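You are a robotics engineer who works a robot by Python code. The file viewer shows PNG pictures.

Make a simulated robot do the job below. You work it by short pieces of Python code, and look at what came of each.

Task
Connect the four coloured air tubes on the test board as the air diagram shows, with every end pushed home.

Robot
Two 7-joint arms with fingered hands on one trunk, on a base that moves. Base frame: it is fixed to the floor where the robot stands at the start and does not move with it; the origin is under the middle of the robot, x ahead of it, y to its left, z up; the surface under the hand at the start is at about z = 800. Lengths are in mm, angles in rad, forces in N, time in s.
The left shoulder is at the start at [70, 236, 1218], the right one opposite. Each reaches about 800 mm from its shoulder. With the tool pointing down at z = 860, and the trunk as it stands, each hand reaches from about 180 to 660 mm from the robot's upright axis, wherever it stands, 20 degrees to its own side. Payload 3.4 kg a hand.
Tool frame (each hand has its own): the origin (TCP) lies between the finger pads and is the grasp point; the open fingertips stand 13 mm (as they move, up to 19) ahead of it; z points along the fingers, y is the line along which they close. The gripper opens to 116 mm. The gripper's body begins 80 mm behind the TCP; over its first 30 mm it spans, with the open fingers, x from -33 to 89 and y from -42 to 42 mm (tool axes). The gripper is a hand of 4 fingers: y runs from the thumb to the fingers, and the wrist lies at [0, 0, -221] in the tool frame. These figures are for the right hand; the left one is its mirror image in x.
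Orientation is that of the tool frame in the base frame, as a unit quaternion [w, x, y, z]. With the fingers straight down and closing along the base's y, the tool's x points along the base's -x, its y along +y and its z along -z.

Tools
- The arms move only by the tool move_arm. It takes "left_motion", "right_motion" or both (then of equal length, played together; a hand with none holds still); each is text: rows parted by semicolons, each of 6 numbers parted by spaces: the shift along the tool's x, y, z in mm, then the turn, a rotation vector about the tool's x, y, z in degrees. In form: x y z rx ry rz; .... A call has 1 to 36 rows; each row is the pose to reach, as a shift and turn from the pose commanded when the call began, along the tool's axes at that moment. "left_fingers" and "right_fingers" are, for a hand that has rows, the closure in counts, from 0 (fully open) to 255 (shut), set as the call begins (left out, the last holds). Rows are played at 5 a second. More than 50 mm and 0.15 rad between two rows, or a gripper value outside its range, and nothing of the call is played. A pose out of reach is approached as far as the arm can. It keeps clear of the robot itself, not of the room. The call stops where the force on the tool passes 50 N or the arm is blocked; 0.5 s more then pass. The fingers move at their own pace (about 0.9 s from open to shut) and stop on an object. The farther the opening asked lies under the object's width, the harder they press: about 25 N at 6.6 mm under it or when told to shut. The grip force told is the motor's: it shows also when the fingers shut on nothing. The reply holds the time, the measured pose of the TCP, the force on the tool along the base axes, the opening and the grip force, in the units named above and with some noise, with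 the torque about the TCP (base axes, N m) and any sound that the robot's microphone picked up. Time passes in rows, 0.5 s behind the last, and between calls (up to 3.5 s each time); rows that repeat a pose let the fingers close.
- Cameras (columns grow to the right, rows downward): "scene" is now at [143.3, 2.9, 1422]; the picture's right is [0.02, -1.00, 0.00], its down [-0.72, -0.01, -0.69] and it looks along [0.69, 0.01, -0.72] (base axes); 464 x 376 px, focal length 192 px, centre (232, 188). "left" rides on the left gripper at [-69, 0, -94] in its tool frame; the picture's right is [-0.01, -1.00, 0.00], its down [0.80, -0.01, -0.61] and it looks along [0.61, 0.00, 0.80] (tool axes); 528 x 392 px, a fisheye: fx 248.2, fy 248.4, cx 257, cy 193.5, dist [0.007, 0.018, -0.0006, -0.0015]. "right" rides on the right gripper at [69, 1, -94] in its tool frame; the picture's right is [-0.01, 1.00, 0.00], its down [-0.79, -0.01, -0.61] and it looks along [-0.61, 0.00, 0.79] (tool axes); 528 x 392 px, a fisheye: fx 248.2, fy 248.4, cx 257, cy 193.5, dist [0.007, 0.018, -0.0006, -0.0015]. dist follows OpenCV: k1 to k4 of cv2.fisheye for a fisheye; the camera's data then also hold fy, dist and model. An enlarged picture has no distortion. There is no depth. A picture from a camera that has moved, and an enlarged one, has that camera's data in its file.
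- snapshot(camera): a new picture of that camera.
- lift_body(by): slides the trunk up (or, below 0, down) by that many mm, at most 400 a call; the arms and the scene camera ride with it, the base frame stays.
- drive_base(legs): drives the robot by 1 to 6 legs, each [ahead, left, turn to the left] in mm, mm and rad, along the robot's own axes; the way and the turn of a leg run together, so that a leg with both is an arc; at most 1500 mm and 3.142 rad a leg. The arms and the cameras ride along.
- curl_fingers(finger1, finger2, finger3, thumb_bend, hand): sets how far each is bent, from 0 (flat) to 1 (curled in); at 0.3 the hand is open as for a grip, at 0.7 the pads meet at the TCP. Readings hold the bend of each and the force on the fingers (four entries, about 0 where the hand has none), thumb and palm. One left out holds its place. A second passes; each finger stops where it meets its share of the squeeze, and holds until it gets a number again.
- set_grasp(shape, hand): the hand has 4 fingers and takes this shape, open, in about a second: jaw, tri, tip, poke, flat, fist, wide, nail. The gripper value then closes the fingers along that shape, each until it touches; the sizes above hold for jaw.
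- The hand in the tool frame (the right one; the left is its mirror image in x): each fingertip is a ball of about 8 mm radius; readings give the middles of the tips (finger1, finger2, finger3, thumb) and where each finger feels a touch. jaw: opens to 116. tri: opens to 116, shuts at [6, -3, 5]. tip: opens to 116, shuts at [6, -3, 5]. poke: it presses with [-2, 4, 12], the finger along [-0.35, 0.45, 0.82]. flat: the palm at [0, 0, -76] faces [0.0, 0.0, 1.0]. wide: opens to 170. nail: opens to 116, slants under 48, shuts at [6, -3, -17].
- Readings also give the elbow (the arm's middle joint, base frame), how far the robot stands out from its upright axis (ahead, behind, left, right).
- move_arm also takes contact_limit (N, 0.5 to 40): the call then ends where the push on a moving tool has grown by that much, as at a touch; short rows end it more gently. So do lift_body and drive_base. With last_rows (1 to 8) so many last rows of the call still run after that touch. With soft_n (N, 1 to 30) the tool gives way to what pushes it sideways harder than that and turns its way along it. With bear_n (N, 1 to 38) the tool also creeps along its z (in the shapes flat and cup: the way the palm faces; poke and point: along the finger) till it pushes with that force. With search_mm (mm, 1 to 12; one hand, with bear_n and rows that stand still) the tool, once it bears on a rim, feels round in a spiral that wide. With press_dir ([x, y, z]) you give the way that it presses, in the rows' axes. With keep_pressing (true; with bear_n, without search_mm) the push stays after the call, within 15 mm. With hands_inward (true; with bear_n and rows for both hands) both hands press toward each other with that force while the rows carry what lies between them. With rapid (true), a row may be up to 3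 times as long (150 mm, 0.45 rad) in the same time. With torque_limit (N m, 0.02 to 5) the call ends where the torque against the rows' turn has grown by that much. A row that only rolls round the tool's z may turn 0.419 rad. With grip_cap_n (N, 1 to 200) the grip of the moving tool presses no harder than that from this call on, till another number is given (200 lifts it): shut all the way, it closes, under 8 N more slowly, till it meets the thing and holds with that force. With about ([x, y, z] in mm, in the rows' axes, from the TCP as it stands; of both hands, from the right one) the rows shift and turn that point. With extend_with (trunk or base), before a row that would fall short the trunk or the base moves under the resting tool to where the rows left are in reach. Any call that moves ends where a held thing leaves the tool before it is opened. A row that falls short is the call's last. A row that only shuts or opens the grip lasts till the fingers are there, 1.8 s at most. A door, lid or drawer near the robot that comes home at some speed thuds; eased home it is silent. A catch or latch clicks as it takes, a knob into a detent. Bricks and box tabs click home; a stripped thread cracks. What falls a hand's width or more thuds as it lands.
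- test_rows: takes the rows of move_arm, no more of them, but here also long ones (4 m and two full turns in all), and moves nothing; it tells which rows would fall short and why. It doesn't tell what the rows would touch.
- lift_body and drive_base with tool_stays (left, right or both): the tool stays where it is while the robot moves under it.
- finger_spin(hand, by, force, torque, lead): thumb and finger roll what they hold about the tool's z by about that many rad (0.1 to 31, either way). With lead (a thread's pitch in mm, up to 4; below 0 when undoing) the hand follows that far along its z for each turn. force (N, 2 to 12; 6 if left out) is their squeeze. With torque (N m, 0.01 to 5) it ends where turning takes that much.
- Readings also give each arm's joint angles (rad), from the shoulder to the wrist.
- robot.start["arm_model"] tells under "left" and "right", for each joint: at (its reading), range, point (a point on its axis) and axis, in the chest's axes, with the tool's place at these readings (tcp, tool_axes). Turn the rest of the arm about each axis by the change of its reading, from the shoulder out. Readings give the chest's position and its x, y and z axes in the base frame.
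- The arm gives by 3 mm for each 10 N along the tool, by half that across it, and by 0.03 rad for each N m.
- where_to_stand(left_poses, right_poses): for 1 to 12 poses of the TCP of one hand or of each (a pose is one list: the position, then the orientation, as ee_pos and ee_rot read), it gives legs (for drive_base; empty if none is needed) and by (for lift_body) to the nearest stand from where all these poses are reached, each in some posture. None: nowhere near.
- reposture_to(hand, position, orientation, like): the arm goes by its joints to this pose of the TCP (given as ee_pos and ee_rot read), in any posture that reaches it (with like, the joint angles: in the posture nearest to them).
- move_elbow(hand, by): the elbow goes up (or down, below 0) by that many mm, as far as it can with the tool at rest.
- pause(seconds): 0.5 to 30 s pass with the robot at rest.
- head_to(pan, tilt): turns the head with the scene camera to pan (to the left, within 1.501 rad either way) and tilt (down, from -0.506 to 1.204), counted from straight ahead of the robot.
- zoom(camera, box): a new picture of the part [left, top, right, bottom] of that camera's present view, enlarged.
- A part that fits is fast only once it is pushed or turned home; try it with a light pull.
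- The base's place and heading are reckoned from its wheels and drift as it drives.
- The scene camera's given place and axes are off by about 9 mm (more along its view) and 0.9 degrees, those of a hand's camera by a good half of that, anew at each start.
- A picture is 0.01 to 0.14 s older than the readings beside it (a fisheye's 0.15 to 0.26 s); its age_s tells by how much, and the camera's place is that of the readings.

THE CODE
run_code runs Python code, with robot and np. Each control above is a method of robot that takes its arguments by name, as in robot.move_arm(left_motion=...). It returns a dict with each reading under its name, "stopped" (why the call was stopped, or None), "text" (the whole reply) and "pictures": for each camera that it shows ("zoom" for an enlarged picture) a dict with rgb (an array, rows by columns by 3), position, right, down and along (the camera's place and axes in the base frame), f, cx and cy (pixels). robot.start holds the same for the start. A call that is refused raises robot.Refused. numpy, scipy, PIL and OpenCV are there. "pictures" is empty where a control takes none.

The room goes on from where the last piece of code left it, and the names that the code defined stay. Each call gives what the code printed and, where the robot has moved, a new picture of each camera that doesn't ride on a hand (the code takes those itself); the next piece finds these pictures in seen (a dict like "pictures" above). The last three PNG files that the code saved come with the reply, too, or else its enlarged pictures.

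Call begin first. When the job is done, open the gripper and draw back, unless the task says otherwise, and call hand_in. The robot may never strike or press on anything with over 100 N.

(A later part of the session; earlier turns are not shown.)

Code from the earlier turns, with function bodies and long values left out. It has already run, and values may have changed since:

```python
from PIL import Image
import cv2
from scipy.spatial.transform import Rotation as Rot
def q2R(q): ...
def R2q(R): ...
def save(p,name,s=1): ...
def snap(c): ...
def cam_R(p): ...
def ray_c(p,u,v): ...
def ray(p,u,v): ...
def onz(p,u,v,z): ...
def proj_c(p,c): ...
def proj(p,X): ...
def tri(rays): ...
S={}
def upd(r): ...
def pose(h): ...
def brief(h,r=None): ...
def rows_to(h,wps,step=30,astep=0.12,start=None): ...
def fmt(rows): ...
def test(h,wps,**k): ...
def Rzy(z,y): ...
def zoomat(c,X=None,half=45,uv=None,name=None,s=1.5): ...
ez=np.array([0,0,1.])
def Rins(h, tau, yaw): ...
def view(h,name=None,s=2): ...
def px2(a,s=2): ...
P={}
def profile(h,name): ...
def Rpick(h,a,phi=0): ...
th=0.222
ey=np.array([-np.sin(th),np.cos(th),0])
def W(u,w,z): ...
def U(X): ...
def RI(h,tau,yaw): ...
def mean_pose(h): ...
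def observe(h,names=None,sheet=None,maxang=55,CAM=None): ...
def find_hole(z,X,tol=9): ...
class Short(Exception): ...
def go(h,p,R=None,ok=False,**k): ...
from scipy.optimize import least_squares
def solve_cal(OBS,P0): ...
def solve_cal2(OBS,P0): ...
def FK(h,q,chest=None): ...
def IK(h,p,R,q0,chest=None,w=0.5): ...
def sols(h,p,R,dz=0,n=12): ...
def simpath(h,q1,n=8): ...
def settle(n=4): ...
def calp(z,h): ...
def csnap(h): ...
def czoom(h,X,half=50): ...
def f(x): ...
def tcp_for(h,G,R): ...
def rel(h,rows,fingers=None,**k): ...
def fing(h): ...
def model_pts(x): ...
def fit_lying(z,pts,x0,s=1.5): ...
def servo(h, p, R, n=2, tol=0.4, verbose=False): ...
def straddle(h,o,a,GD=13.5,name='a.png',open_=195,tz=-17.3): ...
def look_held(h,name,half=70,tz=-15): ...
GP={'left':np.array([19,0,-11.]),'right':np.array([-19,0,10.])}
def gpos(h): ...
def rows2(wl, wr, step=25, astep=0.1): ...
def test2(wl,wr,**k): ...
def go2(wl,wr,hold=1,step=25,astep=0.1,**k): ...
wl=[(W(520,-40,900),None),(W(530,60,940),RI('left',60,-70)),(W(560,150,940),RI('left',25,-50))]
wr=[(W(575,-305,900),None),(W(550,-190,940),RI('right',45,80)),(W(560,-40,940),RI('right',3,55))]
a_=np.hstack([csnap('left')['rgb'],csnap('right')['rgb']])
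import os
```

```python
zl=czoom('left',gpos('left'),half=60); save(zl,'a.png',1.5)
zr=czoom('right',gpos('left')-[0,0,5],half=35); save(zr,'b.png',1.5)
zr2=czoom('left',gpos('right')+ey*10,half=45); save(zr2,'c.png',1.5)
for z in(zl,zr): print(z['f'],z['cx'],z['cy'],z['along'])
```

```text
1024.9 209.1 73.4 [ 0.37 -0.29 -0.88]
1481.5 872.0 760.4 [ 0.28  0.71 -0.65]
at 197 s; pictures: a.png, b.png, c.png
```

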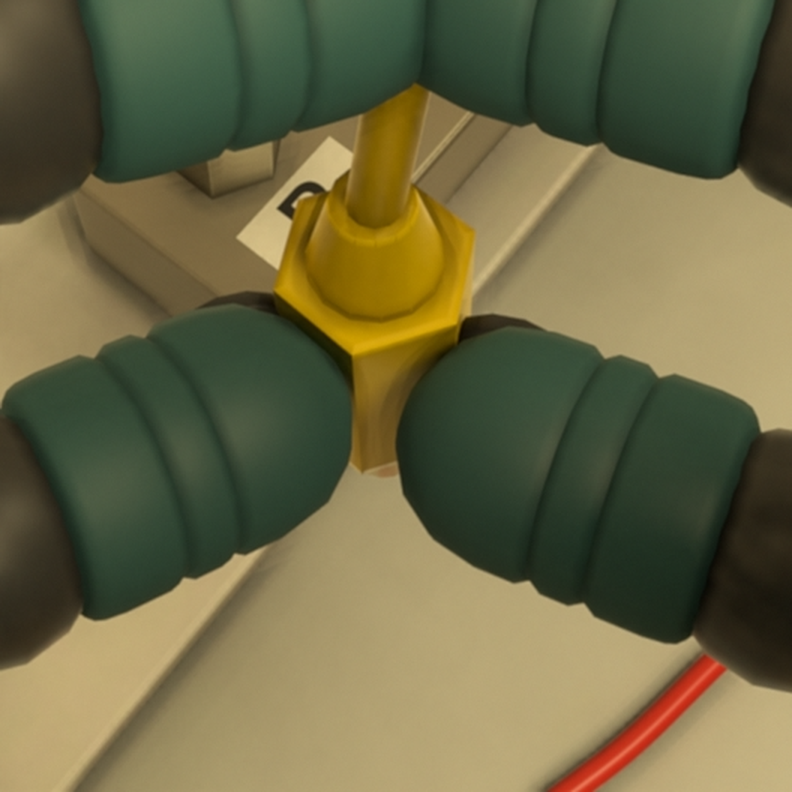

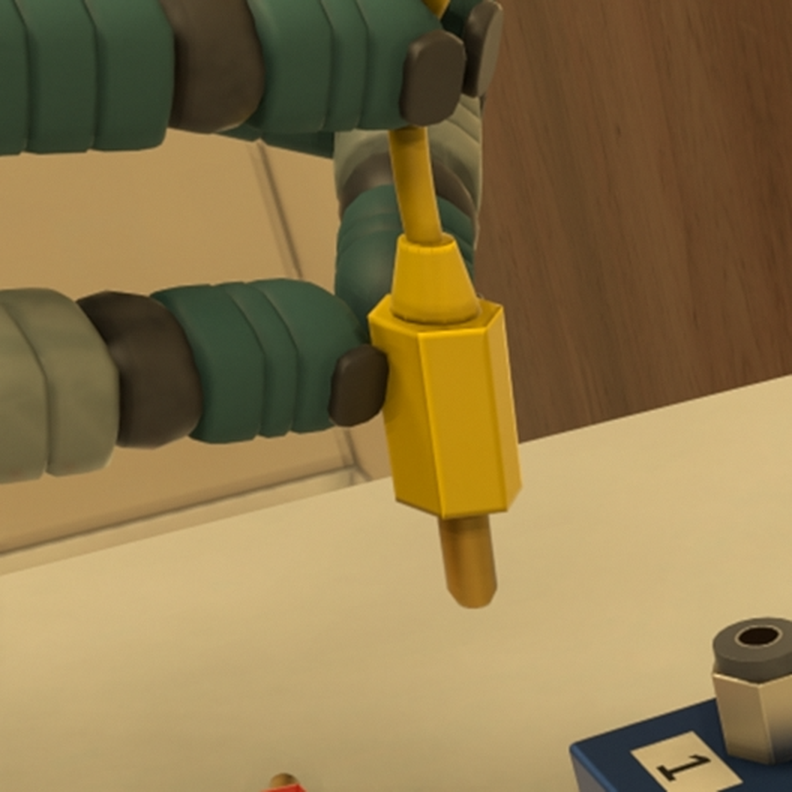

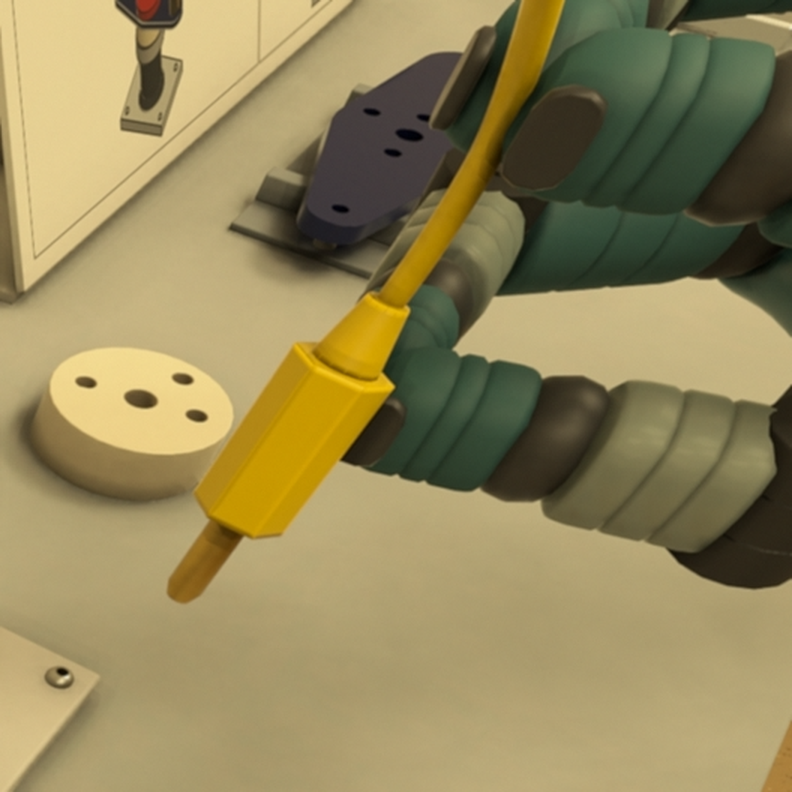

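```python
LB,LS,LR=22.2,14.2,8.0
def plug_pt(o,Rm,kind):
    # Rm columns: e1,e2,a (a toward the stem tip); o = front face centre
    if kind=='tip': return o+Rm[:,2]*LS
    if kind=='rel': return o-Rm[:,2]*(LB+LR)
    if kind=='fc': return o
    if kind=='rc': return o-Rm[:,2]*LB
    k=int(kind[1]); an=k*np.pi/3
    return o+7.45*(Rm[:,0]*np.cos(an)+Rm[:,1]*np.sin(an))-(Rm[:,2]*LB if kind[0]=='r' else 0)
def frame_a(a):
    a=np.array(a,float)/np.linalg.norm(a); e1=np.cross(a,[0.3,1,0.1]); e1/=np.linalg.norm(e1); return np.array([e1,np.cross(a,e1),a]).T
def fit_plug(feats,o0,a0=(0,0,-1),s=1.5,free=None):
    # feats: (view, kind, uv); kind 'r'/'f' = any rear/front corner.  free: a view whose place may be off by ~1 mm
    best=None
    for roll in np.radians([0,15,30,45]):
        R0=frame_a(a0)@Rot.from_rotvec([0,0,roll]).as_matrix()
        def f(x):
            o=x[:3];Rm=R0@Rot.from_rotvec(x[3:6]).as_matrix();out=[]
            for z,kind,uv in feats:
                d=x[6:9] if z is free else 0
                ks=[kind+str(k) for k in range(6)] if kind in 'rf' else [kind]
                e=[proj(z,plug_pt(o,Rm,k)+d)-px2(uv,s) for k in ks]
                out.append(min(e,key=np.linalg.norm))
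            return np.r_[np.concatenate(out),x[6:9]/0.8,x[5]*0.01]
        # start from the axis points only
        r=least_squares(f,np.r_[o0,np.zeros(6)],loss='soft_l1',f_scale=2)
        if best is None or r.cost<best[0].cost: best=(r,R0)
    r,R0=best; o=r.x[:3]; Rm=R0@Rot.from_rotvec(r.x[3:6]).as_matrix()
    print('fit res',np.round(np.abs(r.fun[:-4]).reshape(-1,2).max(1),1),'view off',r.x[6:9],'tip',U(o+Rm[:,2]*LS),'axis',U(Rm[:,2]),'tilt %.1f'%np.degrees(np.arccos(-Rm[2,2])))
    return o,Rm
def overlay(z,o,Rm,name,s=1.5,extra=()):
    im=cv2.resize(np.ascontiguousarray(z['rgb']).astype(np.uint8),None,fx=s,fy=s,interpolation=cv2.INTER_CUBIC)
    q=lambda X: tuple(int(round(v)) for v in (proj(z,X)+.5)*s-.5)
    if o is not None:
        for k in range(6):
            for A,B in(('r%d'%k,'r%d'%((k+1)%6)),('f%d'%k,'f%d'%((k+1)%6)),('r%d'%k,'f%d'%k)): cv2.line(im,q(plug_pt(o,Rm,A)),q(plug_pt(o,Rm,B)),(0,255,255),1)
        for d,rad in((LS,2),(LS-1.5,3),(0,3),(-LB-LR,3)):
            pts=[q(o+Rm[:,2]*d+rad*(Rm[:,0]*np.cos(t)+Rm[:,1]*np.sin(t))) for t in np.linspace(0,6.283,24)]
            cv2.polylines(im,[np.array(pts)],True,(255,0,255),1)
    for X,rad in extra:
        pts=[q(X+rad*np.array([np.cos(t),np.sin(t),0])) for t in np.linspace(0,6.283,24)]
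        cv2.polylines(im,[np.array(pts)],True,(255,0,0),1)
    if name: Image.fromarray(im).save(name)
    return im
X1,e1=tri([ray(zl,*px2((375,261),1.5)),ray(zr,*px2((435,312),1.5))]); print(U(X1),e1)
feats=[(zl,'rel',(381,208)),(zl,'rc',(375,261)),(zr,'rel',(426,240)),(zr,'rc',(435,312)),(zr,'tip',(474,598))]+[(zl,'r',u) for u in[(275,290),(353,355),(456,325),(475,232),(300,197)]]+[(zl,'f',(362,473))]+[(zr,'r',u) for u in[(368,317),(419,335),(489,331),(502,307)]]+[(zr,'f',u) for u in[(396,499),(444,517),(508,511),(521,487)]]
o,Rm=fit_plug(feats,X1-[0,0,22],free=zr)
overlay(zl,o,Rm,'a.png');overlay(zr,o,Rm,'b.png',extra=[(P['1'],3.6)])
p,R=pose('left'); PT={'left':(R.T@(o-p),R.T@Rm)}; print(PT['left'][0],PT['left'][1][:,2])
```

```text
[565.41 146.24 948.51] [0.706835691881302, 0.7068356918812007]
fit res [3.8 0.9 0.4 0.7 1.9 0.4 0.5 0.6 0.4 2.6 1.8 0.6 0.7 2.6 0.8 1.5 1.6 0.6 0.8] view off [-1.48  1.61  0.38] tip [562.07 147.76 911.49] axis [-0.12  0.06 -0.99] tilt 7.4
[30.43 -0.05 -1.54] [ 0.95 -0.05  0.31]
at 197 s; pictures: a.png, b.png
```

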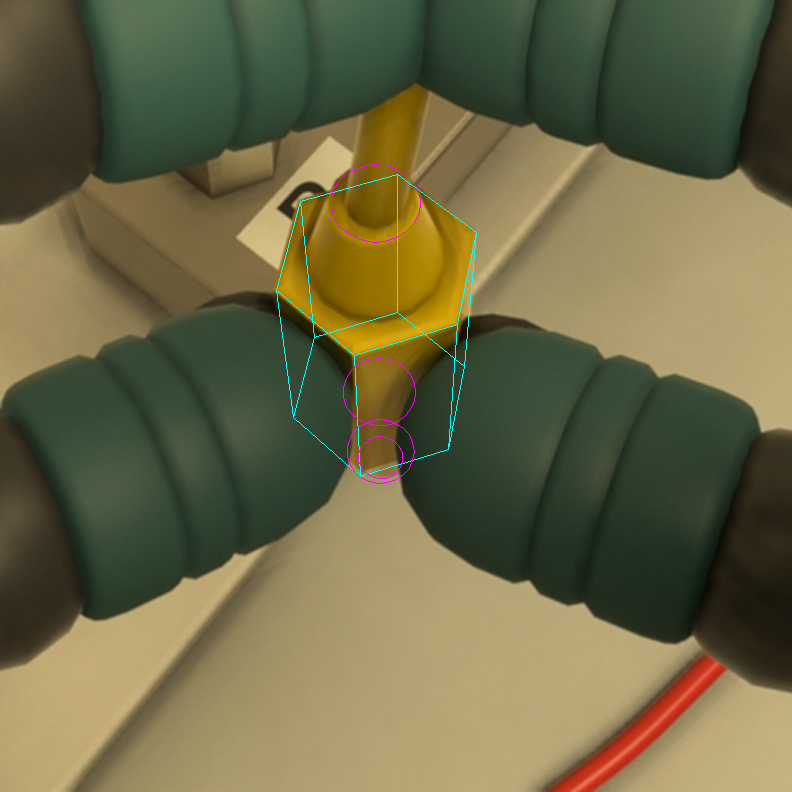

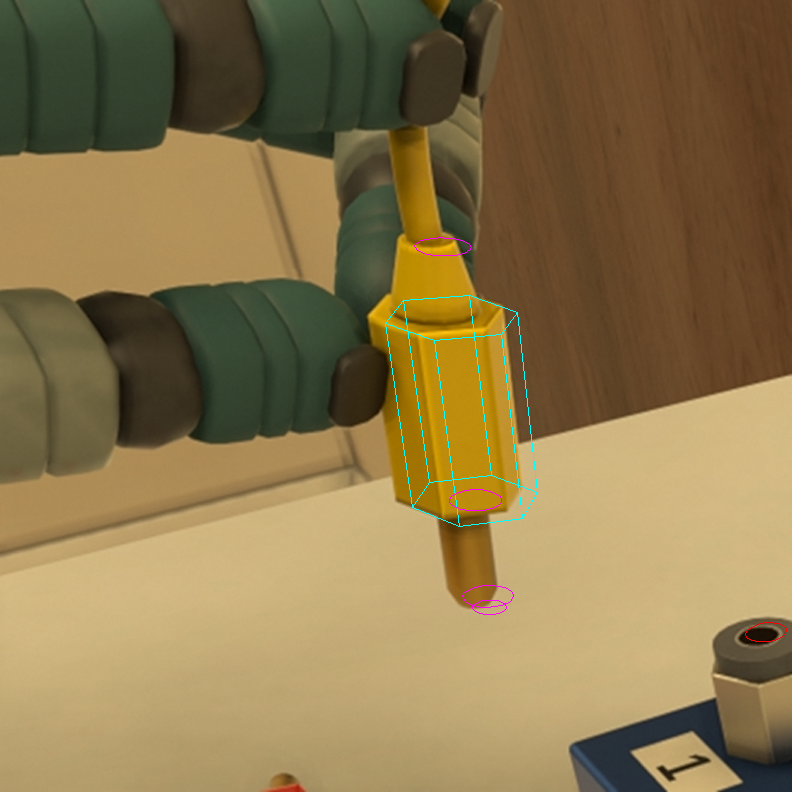

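```python
def upright(h,yaw,tau0=None):
    # tool orientation with the held plug pointing straight down and the tool heading 'yaw' (deg, robot frame)
    a=PT[h][1][:,2]; zt=np.array([0,0,1.]); f=zt-a*(a@zt); f/=np.linalg.norm(f)
    A=np.array([a,f,np.cross(a,f)]).T
    fw=np.array([np.cos(np.radians(yaw)+th),np.sin(np.radians(yaw)+th),0])
    B=np.array([-ez,fw,np.cross(-ez,fw)]).T
    return B@A.T
def tip_tool(h): return PT[h][0]+PT[h][1][:,2]*LS
def g_for_tip(h,X,R): return X-R@tip_tool(h)+R@GP[h]
RLi=upright('left',-45)
wl=[(g_for_tip('left',P['2']+W(-40,0,50),RLi),RLi),(g_for_tip('left',P['2']+[0,0,14],RLi),RLi)]
wr=[(W(575,20,940),RI('right',8,50)),(W(590,45,925),RI('right',8,45))]
test2(wl,wr)
```

```text
8 rows
every row is in reach
at 197 s; pictures: scene
```

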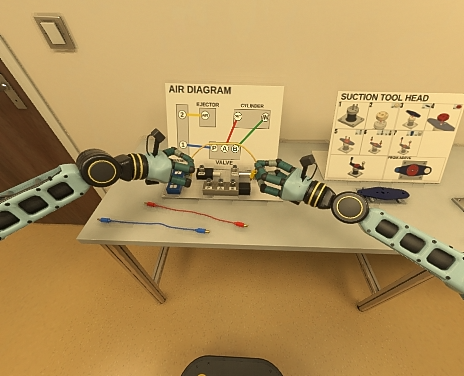

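```python
go2(wl,wr,step=10,astep=0.05,contact_limit=6)
settle(4)
def held(h): p,R=pose(h); return p+R@PT[h][0],R@PT[h][1]
OT={'left':'right','right':'left'}
def look_ins(h,n,scene=True,other=True):
    o,Rm=held(h); out={}
    out['own']=czoom(h,o,half=60); overlay(out['own'],o,Rm,'a.png',extra=[(P[n],3.6),(P[n],7.3)])
    if other:
        out['oth']=czoom(OT[h],(o+P[n])/2+[0,0,5],half=30); overlay(out['oth'],o,Rm,'b.png',extra=[(P[n],3.6)])
    if scene: out['sc']=zoomat('scene',o,half=35,name='c.png',s=2)
    print('tip-port (robot frame)',U(o+Rm[:,2]*LS-P[n]))
    return out
V=look_ins('left','2')
```

```text
left G [689.68 230.89 896.98] q [0.911, 0.777, -0.827, 1.203, 2.018, -0.646, 0.478] F [-0.8, 0.3, -0.2] ff [0.0, 20.0, 18.0, 0.0] elb [247.22 413.1  982.6 ]
right G [591.77  46.63 924.38] q [1.644, 0.597, -2.025, 1.843, 2.613, 0.522, 0.6] F [0.3, -0.3, 1.1] ff [0.0, 0.1, 0.0, 0.0] elb [ 309.69 -367.   1099.1 ]
tip-port (robot frame) [-0.51 -1.56 13.88]
at 207 s; pictures: scene, a.png, b.png, c.png
```

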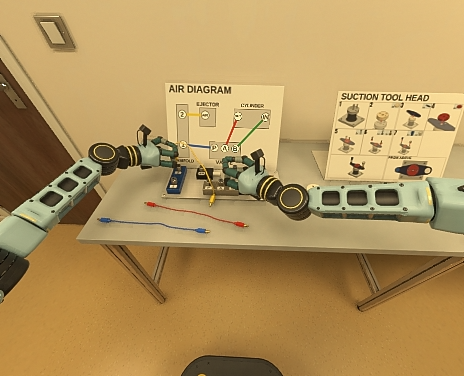

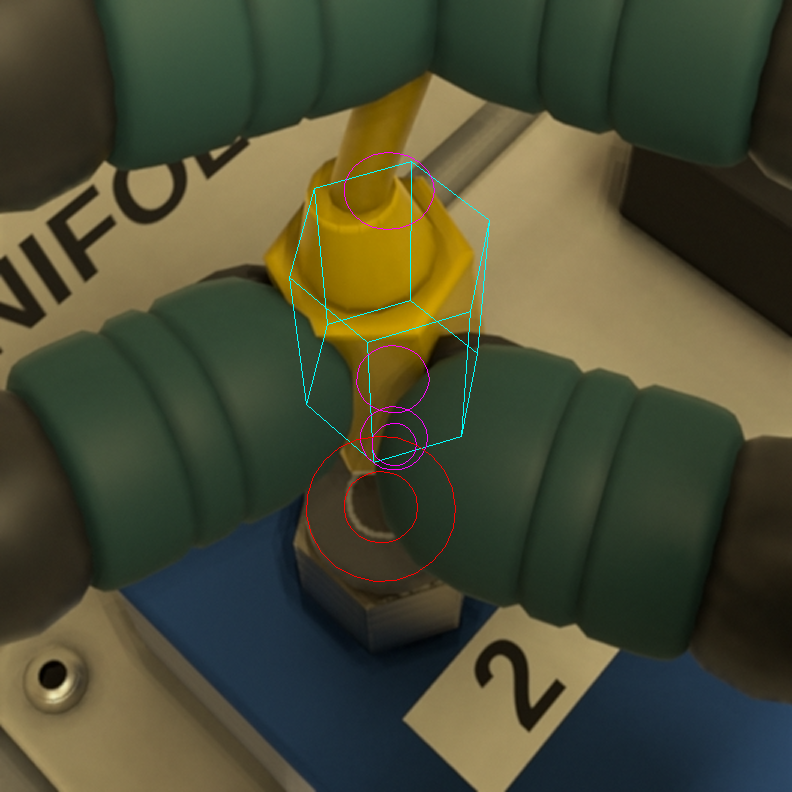

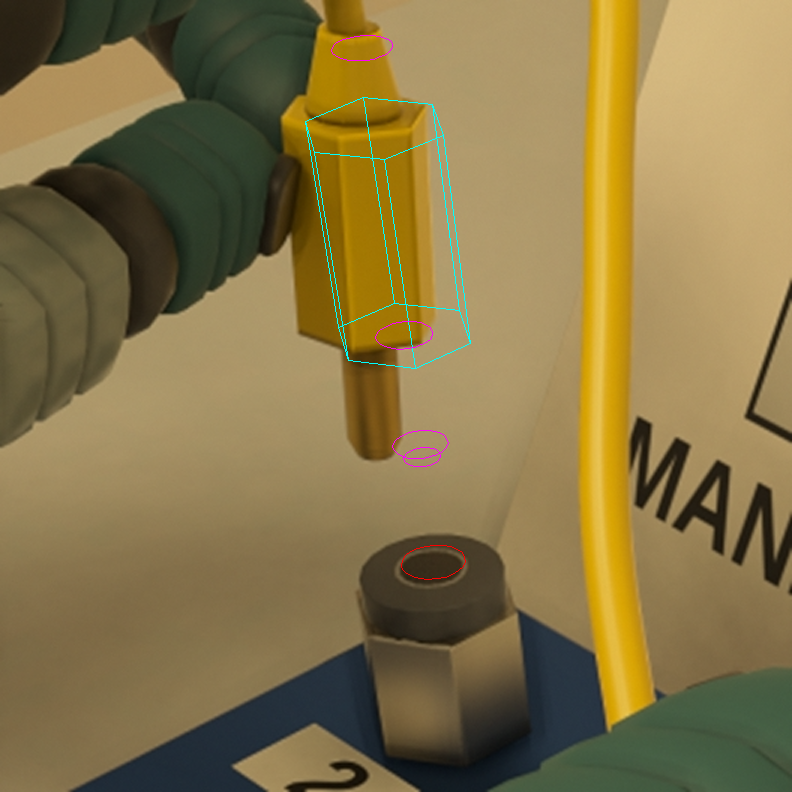

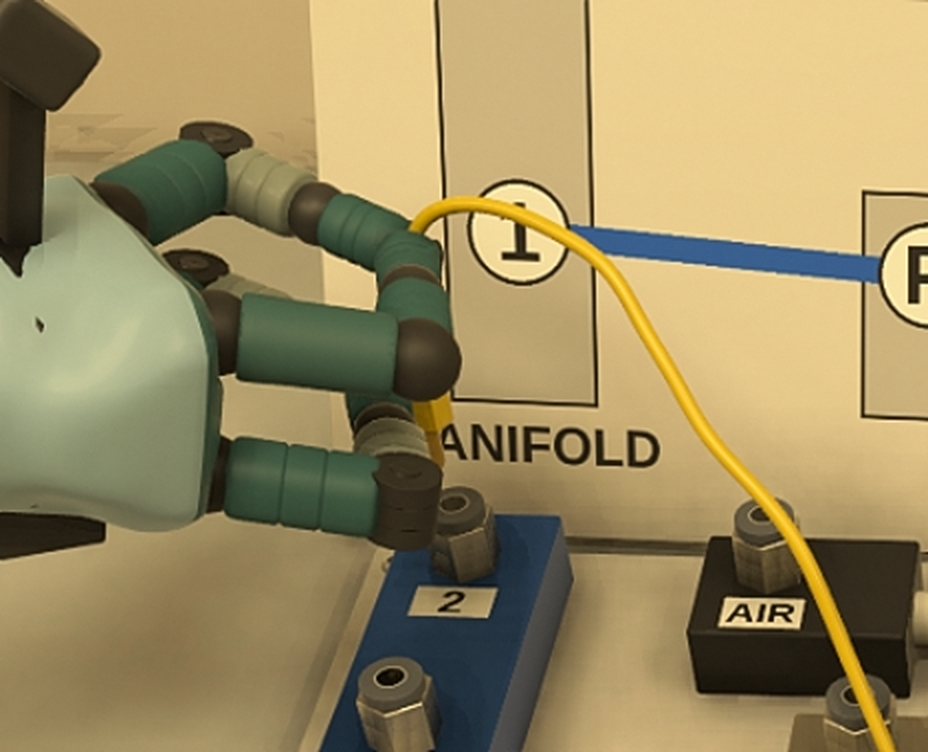

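```python
def anchor(z,X,uv,s=1.5):
    # shift the view so that the known point X falls on pixel uv
    o,d=ray(z,*px2(uv,s)); v=X-o; z=dict(z); sh=v-d*(v@d); z['position']=o+sh; print('anchor shift',sh); return z
zl=V['own']; zr=anchor(V['oth'],P['2'],(431,568))
feats=[(zl,'rel',(361,196)),(zr,'rel',(346,29)),(zr,'tip',(376,452))]+[(zl,'r',u) for u in[(263,260),(318,332),(424,333),(474,257)]]+[(zl,'f',(353,472))]+[(zr,'r',u) for u in[(282,114),(337,134),(413,131),(431,107)]]+[(zr,'f',u) for u in[(299,334),(350,352),(422,346),(437,322)]]
o,Rm=fit_plug(feats,held('left')[0])
overlay(zl,o,Rm,'a.png',extra=[(P['2'],3.6)]);overlay(zr,o,Rm,'b.png',extra=[(P['2'],3.6)])
def setheld(h,o,Rm):
    p,R=pose(h); PT[h]=(R.T@(o-p),R.T@Rm); print('in tool',PT[h][0],PT[h][1][:,2])
setheld('left',o,Rm); print(U(o+Rm[:,2]*LS-P['2'])); fing('left')
```

```text
anchor shift [0.4  0.21 0.57]
fit res [5.3 2.7 1.9 3.3 3.8 2.  4.3 3.7 2.1 1.2 1.6 2.7 0.6 1.9 0.4 2.1] view off [0. 0. 0.] tip [689.85 228.56 871.1 ] axis [-0.11 -0.01 -0.99] tilt 6.4
in tool [29.37 -0.77 -5.19] [ 0.96 -0.14  0.24]
[-4.93 -0.06 16.07]
  tips [[-18.8, 6.4, -18.2], [18.4, 11.1, -15.4], [18.6, -6.1, -23.3], [-18.8, -4.6, -17.8]] 
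  ff [0.0, 20.2, 18.1, 0.0, 0.0, 0.0] touch [None, [17.3, 8.0, -9.4], [16.7, -1.8, -15.0], None] bend [0.77, 0.73, 0.78, 0.56] M [0.0, 0.02, -0.04]
at 207 s; pictures: a.png, b.png
```

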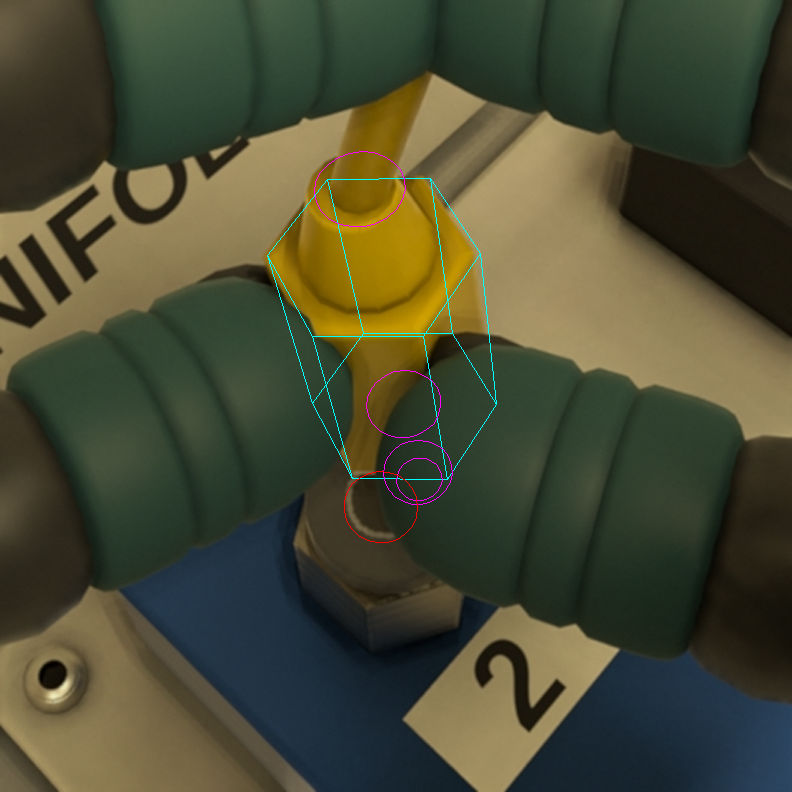

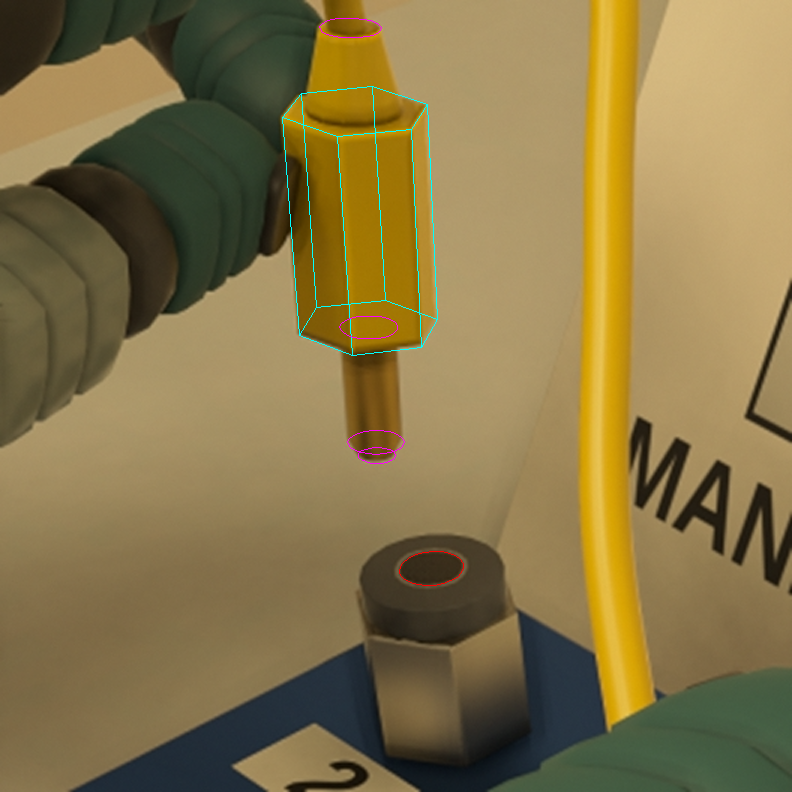

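```python
def heading(h):
    R=pose(h)[1]; return np.degrees(np.arctan2(R[1,2],R[0,2])-th)
def align(h,n,dz,yaw=None,off=(0,0,0),nrow=4):
    p,R=pose(h); Rn=upright(h,heading(h) if yaw is None else yaw); pn=P[n]+[0,0,dz]+np.array(off)-Rn@tip_tool(h)
    rows=rows_to(h,[(pn,Rn)],step=5,astep=0.03); rows+=[rows[-1]]
    r=upd(robot.move_arm(**{h+'_motion':fmt(rows)},contact_limit=5))
    if r['stopped'] or 'out of reach' in r['text']: print(r['text']); raise Short()
    servo(h,pn,Rn,n=1)
align('left','2',4)
V=look_ins('left','2'); fing('left')
```

```text
tip-port (robot frame) [ 0.94 -0.25  4.54]
  tips [[-18.8, 6.4, -18.2], [18.4, 11.1, -15.4], [18.6, -6.1, -23.3], [-18.8, -4.6, -17.8]] 
  ff [0.0, 20.1, 18.3, 0.0, 0.0, 0.0] touch [None, [17.2, 7.9, -8.2], [15.9, -1.7, -14.5], None] bend [0.77, 0.73, 0.78, 0.56] M [0.01, -0.01, 0.01]
at 213 s; pictures: scene, a.png, b.png, c.png
```

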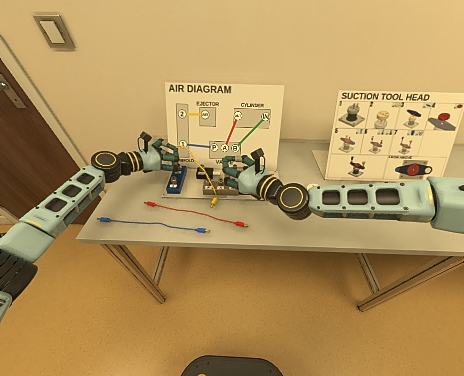

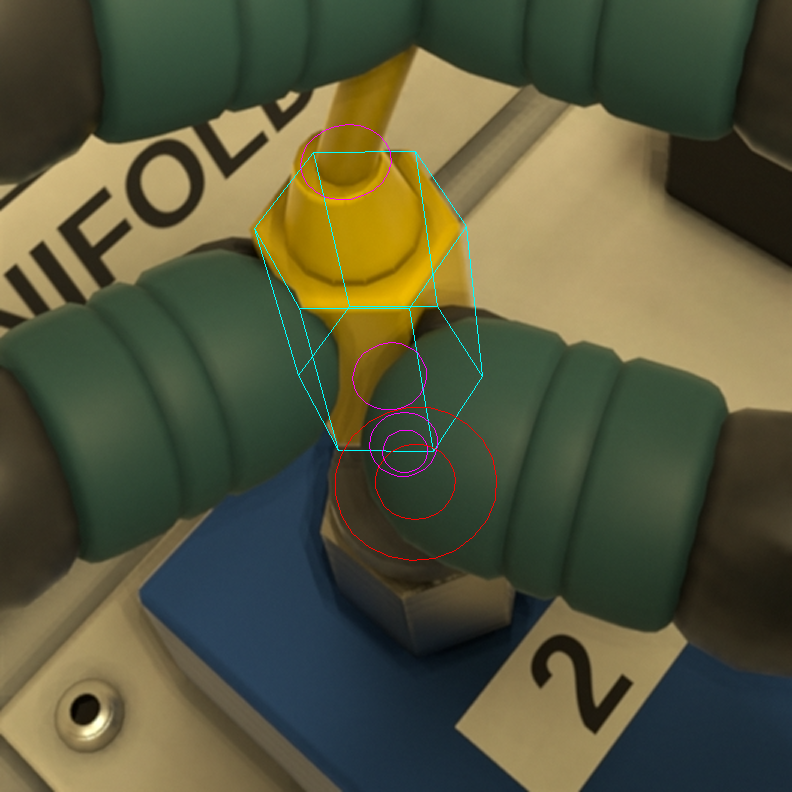

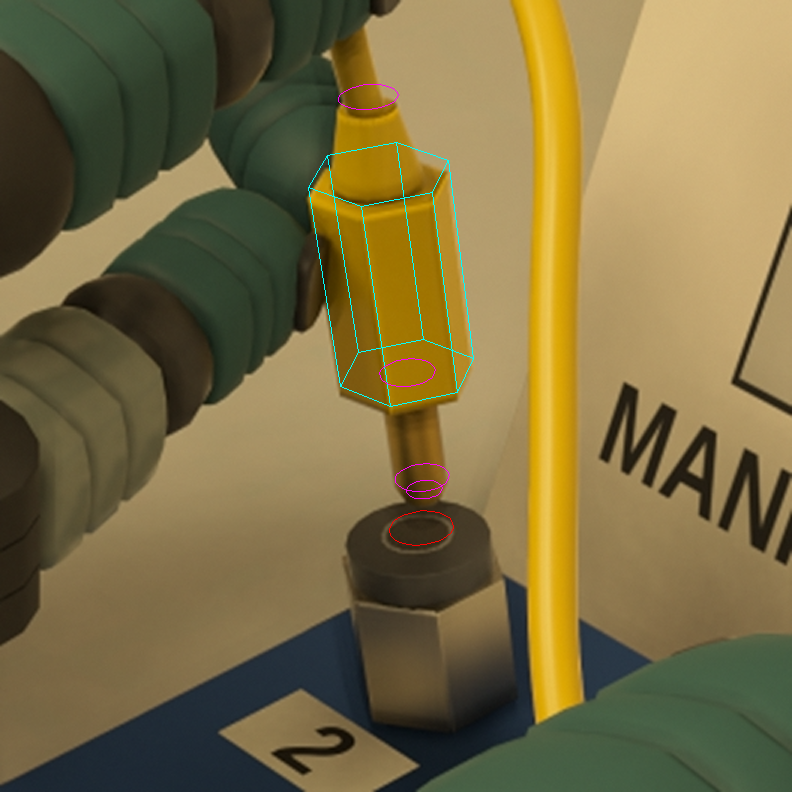

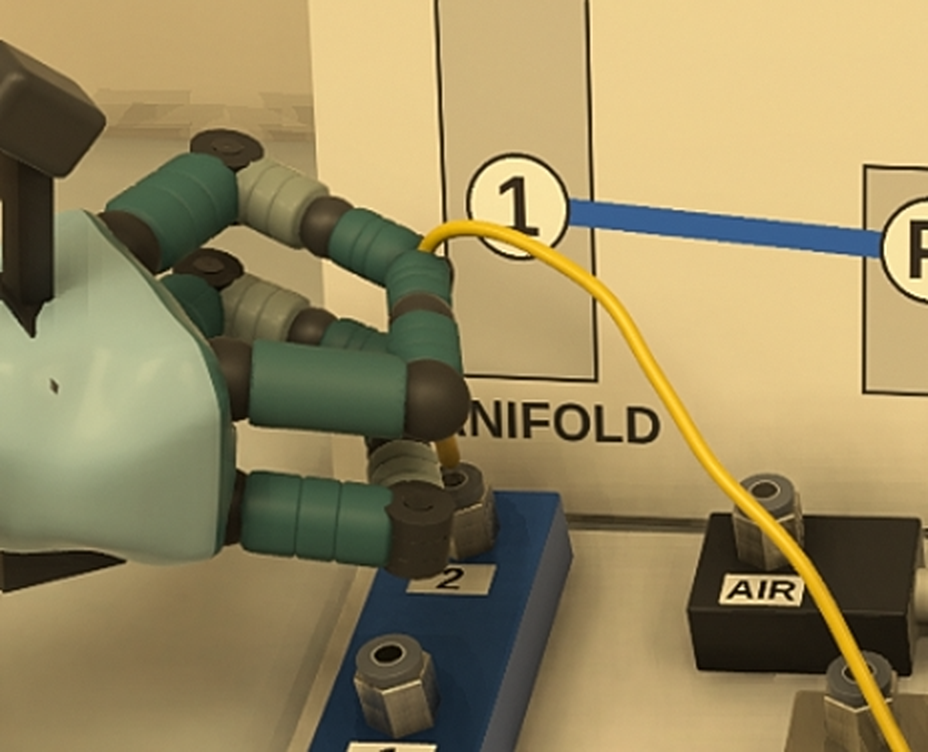

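```python
def relw(h,ds,fingers=None,quiet=False,**k):
    R=pose(h)[1]; rows=[np.r_[R.T@np.array(d,float),0,0,0] for d in ds]
    a={h+'_motion':fmt(rows)}
    if fingers is not None: a[h+'_fingers']=int(fingers)
    r=upd(robot.move_arm(**a,**k))
    for l in r['text'].split('\n'):
        if not l.startswith(('left_','right_','time_s','trunk','robot x','stands','chest','head pan','left joints','right joints')): print('  >>',l)
    return r
def tipoff(h,n): o,Rm=held(h); return U(o+Rm[:,2]*LS-P[n])
relw('left',[W(-0.8,0,0)]*2)
relw('left',[[0,0,-d] for d in np.arange(1,15,1.)],contact_limit=5)
settle(2); print(tipoff('left','2'),U(S['left_Fm'])); fing('left')
V=look_ins('left','2',scene=False)
```

```text
>> stopped in row 14 (left hand): the force on the tool changed by as much as was asked; the commanded pose now lies on the row's line, as far along as the tool got
[-1.5   1.05 -5.6 ] [-0.14  1.39  3.12]
  tips [[-19.2, 6.0, -16.5], [18.0, 7.2, -20.4], [19.4, -5.5, -21.9], [-18.9, -5.2, -17.1]] 
  ff [0.1, 0.1, 0.0, 0.0, 0.0, 0.0] touch [None, None, [16.1, -0.9, -15.7], None] bend [0.76, 0.76, 0.78, 0.56] M [0.07, 0.04, -0.03]
tip-port (robot frame) [-1.5   1.05 -5.6 ]
at 218 s; pictures: scene, a.png, b.png
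```

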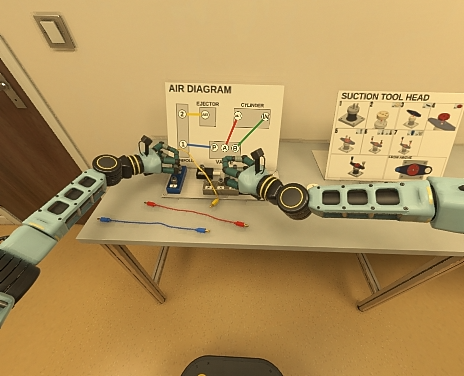

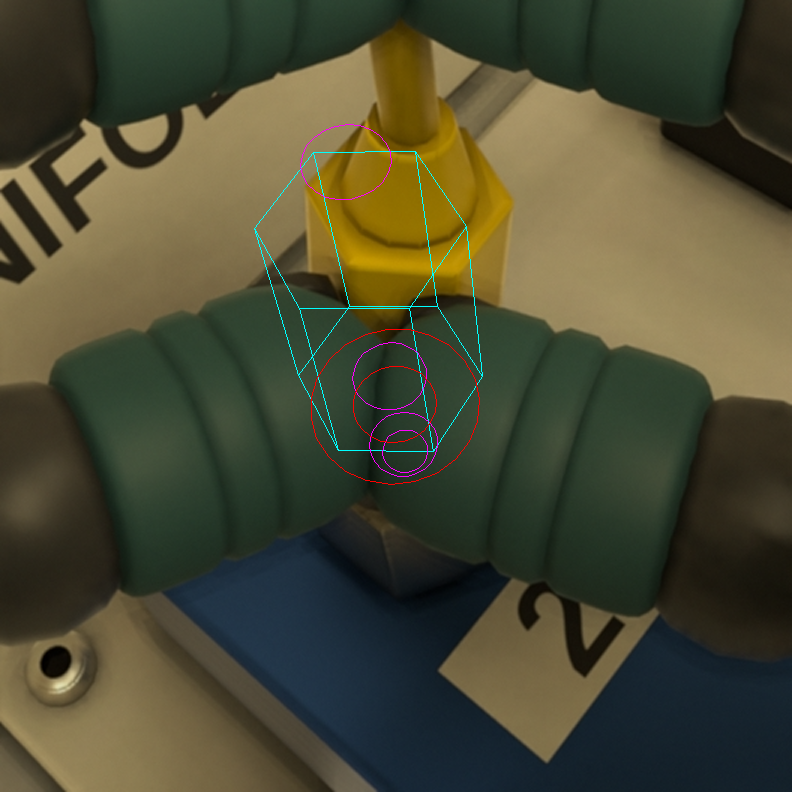

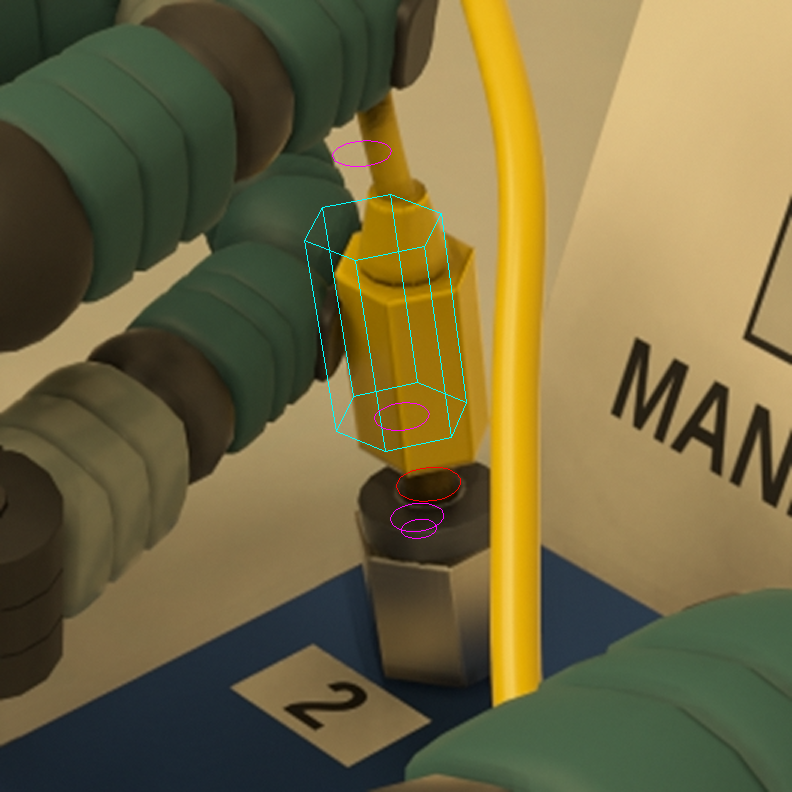

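```python
def crop_port(h,n,half=22,dz=10):
    return czoom(h,P[n]+[0,0,dz],half=half)
tiles=[]
for i in range(4):
    relw('left',[[0,0,-0.75],[0,0,-1.5],[0,0,-1.5]])
    settle(1); print(tipoff('left','2'),U(S['left_Fm']),S['left_finger forces'])
    tiles.append(cv2.resize(np.asarray(crop_port('right','2',26,20)['rgb']).astype(np.uint8),(396,396)))
    if np.linalg.norm(S['left_Fm'])>16: break
Image.fromarray(np.hstack(tiles)).save('a.png')
```

```text
[-1.04  0.53 -7.04] [-0.01  1.18  5.77] [0.0, 0.0, 0.0, 0.0, 0.1, 0.1]
[-2.08  0.9  -9.03] [-1.16  0.31  4.12] [0.1, 0.0, 0.0, 0.0, 0.0, 0.1]
[-1.94  1.07 -8.93] [-1.17 -0.43  4.21] [0.0, 0.0, 0.1, 0.0, 0.0, 0.0]
[ -2.07  -0.25 -11.45] [-2.15  0.25  5.63] [0.0, 0.0, 0.0, 0.0, 0.1, 0.1]
at 224 s; pictures: scene, a.png
```

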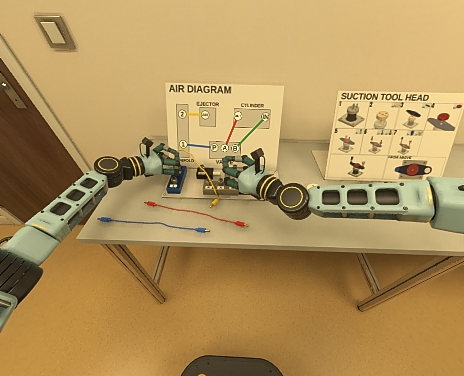

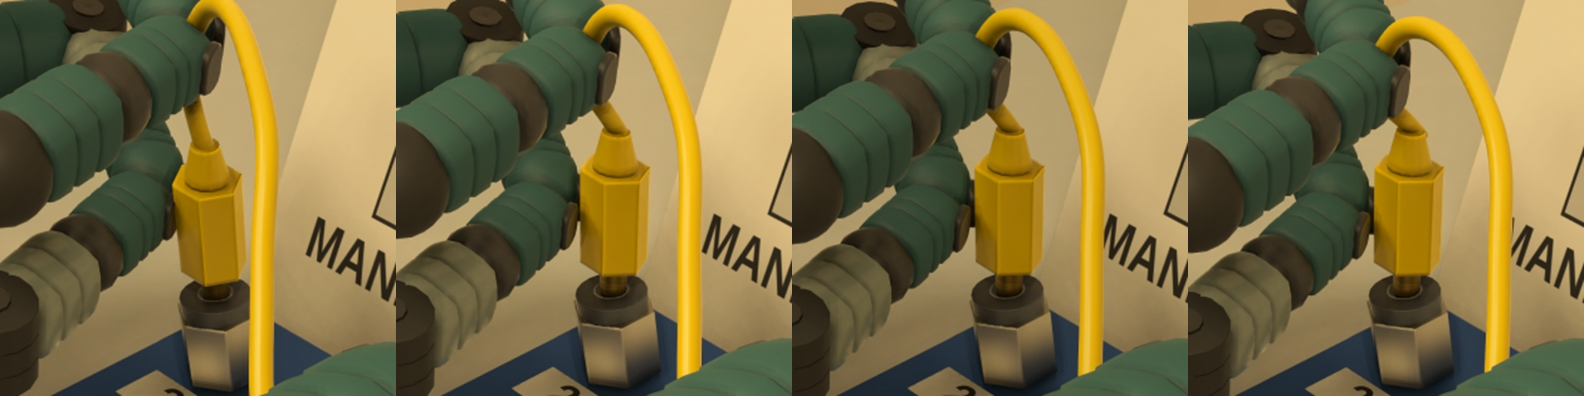

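```python
relw('left',[W(1,0,2),W(2,0,4),W(3,-1,5.5),W(3,-1,5.5)]); settle(1); print(tipoff('left','2'),U(S['left_Fm']))
t0=crop_port('right','2',26,20)
rel('left',[[0]*6]*5,fingers=205); fing('left')
settle(2)
t1=crop_port('right','2',26,20)
Image.fromarray(np.hstack([t0['rgb'],t1['rgb']]).astype(np.uint8)).save('a.png')
zl=czoom('left',P['2']+[0,0,22],half=70); save(zl,'b.png',1.5)
```

```text
[ 2.05  0.38 -7.82] [-2.82  2.16  0.69]
left t 227.3 stop None p [639.5 366.6 887.9] z [ 0.82 -0.52 -0.24] y [0.56 0.82 0.14] F [-0.2, 0.5, 0.6] w 23.3 gf 0.0
  tips [[-18.3, 20.7, -16.4], [18.8, 18.1, -17.7], [19.6, -19.6, -16.9], [-19.2, -19.1, -17.4]] 
  ff [0.0, 0.0, 0.0, 0.0, 0.0, 0.0] touch [None, None, [16.1, -0.9, -15.7], None] bend [0.67, 0.67, 0.67, 0.48] M [-0.02, -0.03, 0.0]
at 228 s; pictures: scene, a.png, b.png
```

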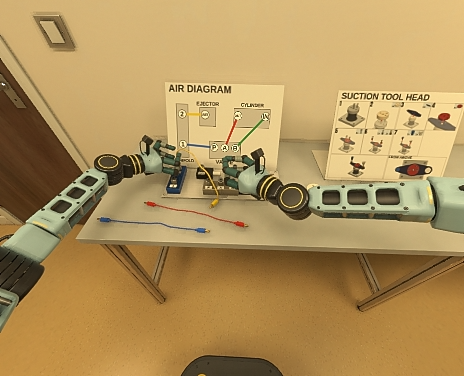

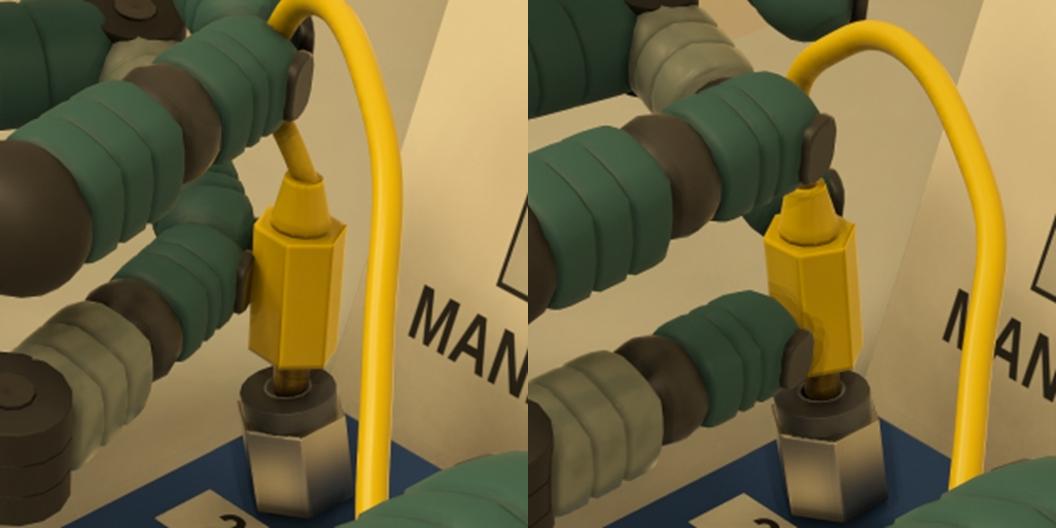

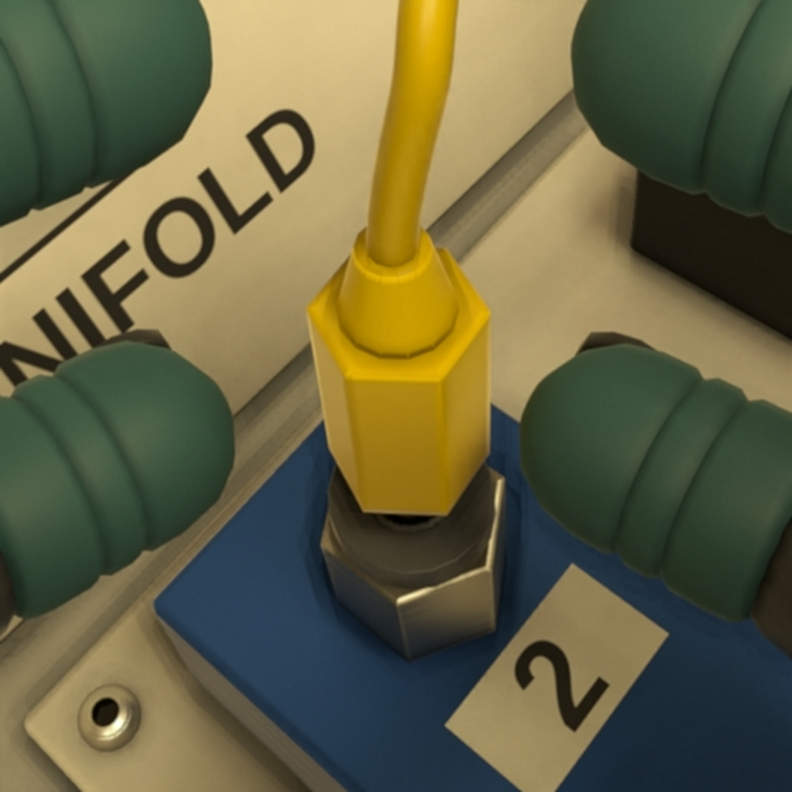

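```python
t1a=anchor(t1,P['2'],((823-528)*1.5,391*1.5))
c15=lambda u:((u[0]-528)*1.5,u[1]*1.5)
feats=[(zl,'rel',(394,256))]+[(zl,'r',u) for u in[(308,311),(348,377),(444,378),(491,313),(446,250)]]+[(zl,'f',u) for u in[(363,513),(446,515)]]+[(t1a,'r',c15(u)) for u in[(765,233),(786,255),(834,252),(856,226)]]+[(t1a,'f',c15(u)) for u in[(849,372)]]
o,Rm=fit_plug(feats,P['2']+[0,0,7])
print('gap',o-P['2'])
overlay(zl,o,Rm,'a.png',extra=[(P['2'],3.6)]);overlay(t1a,o,Rm,'b.png',extra=[(P['2'],3.6)]);
```

```text
anchor shift [-0.2   0.79  1.1 ]
fit res [5.3 2.4 2.4 2.6 1.6 2.7 1.2 3.4 6.  9.5 8.1 2.  2.6] view off [0. 0. 0.] tip [694.11 228.32 848.47] axis [-0.01  0.06 -1.  ] tilt 3.5
gap [-0.2  -1.23  7.6 ]
at 228 s; pictures: a.png, b.png
```

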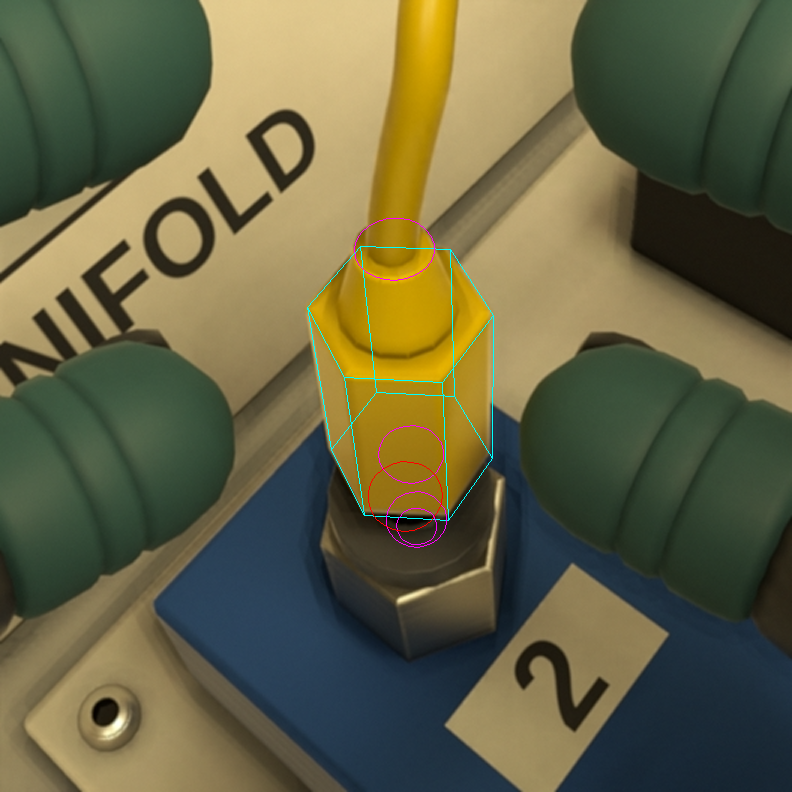

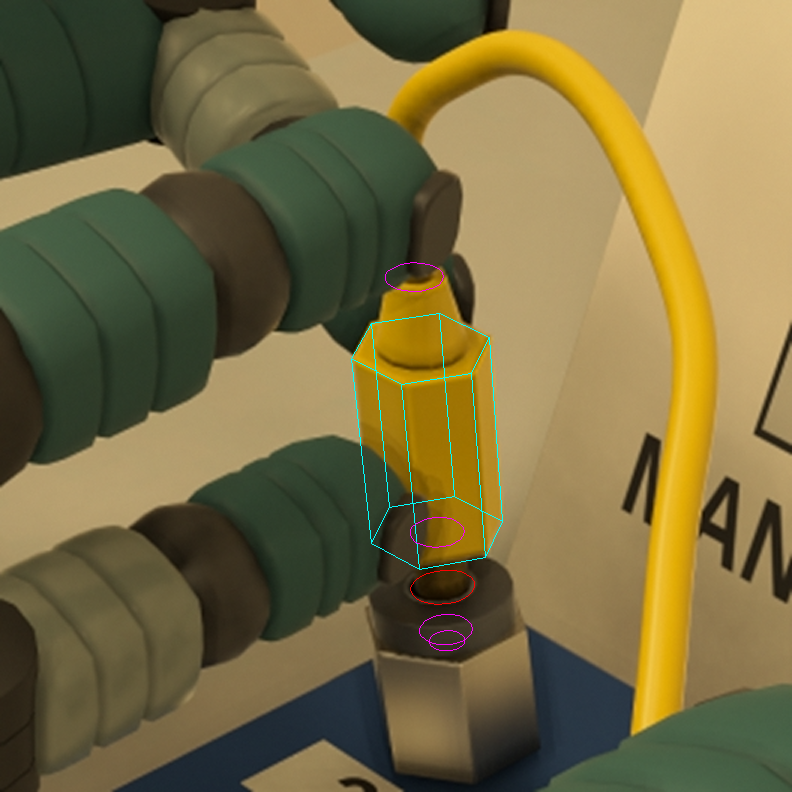

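```python
NT={'left':np.array([19,0,-11.5]),'right':np.array([-19,0,-11.5])}
def nail_to(h,X,R,n=2,**k):
    pn=X-R@NT[h]; rows=rows_to(h,[(pn,R)],step=6,astep=0.04); rows+=[rows[-1]]
    r=upd(robot.move_arm(**{h+'_motion':fmt(rows)},contact_limit=5,**k))
    if r['stopped'] or 'out of reach' in r['text']: print(r['text']); raise Short()
    servo(h,pn,R,n=n)
def nailoff(h,n): p,R=pose(h); return U(p+R@NT[h]-P[n])
nail_to('left',P['2']+[0,0,7.6+22+6],RI('left',12,-45)); print(nailoff('left','2'))
rel('left',[[0]*6]*10,fingers=255,grip_cap_n=8); fing('left')
settle(2); print(U(S['left_Fm']))
t1=crop_port('right','2',26,25); save(t1,'a.png',1.5)
zl=czoom('left',P['2']+[0,0,25],half=70); save(zl,'b.png',1.5)
```

```text
[ 0.59  0.49 35.81]
left t 238.6 stop None p [640.8 368.5 907.1] z [ 0.83 -0.52 -0.21] y [ 0.53  0.85 -0.  ] F [0.2, -0.4, 0.4] w 0.1 gf 8.0
  tips [[-18.6, 6.4, -19.2], [19.9, 6.4, -16.9], [18.8, -7.6, -16.6], [-18.7, -5.3, -19.6]] 
  ff [0.0, 5.9, 6.1, 0.0, 0.0, 0.0] touch [None, [22.5, 3.0, -9.1], [24.1, -4.7, -9.2], None] bend [0.77, 0.76, 0.75, 0.54] M [-0.01, 0.0, 0.02]
[-0.23 -0.12  0.58]
at 240 s; pictures: scene, a.png, b.png
```

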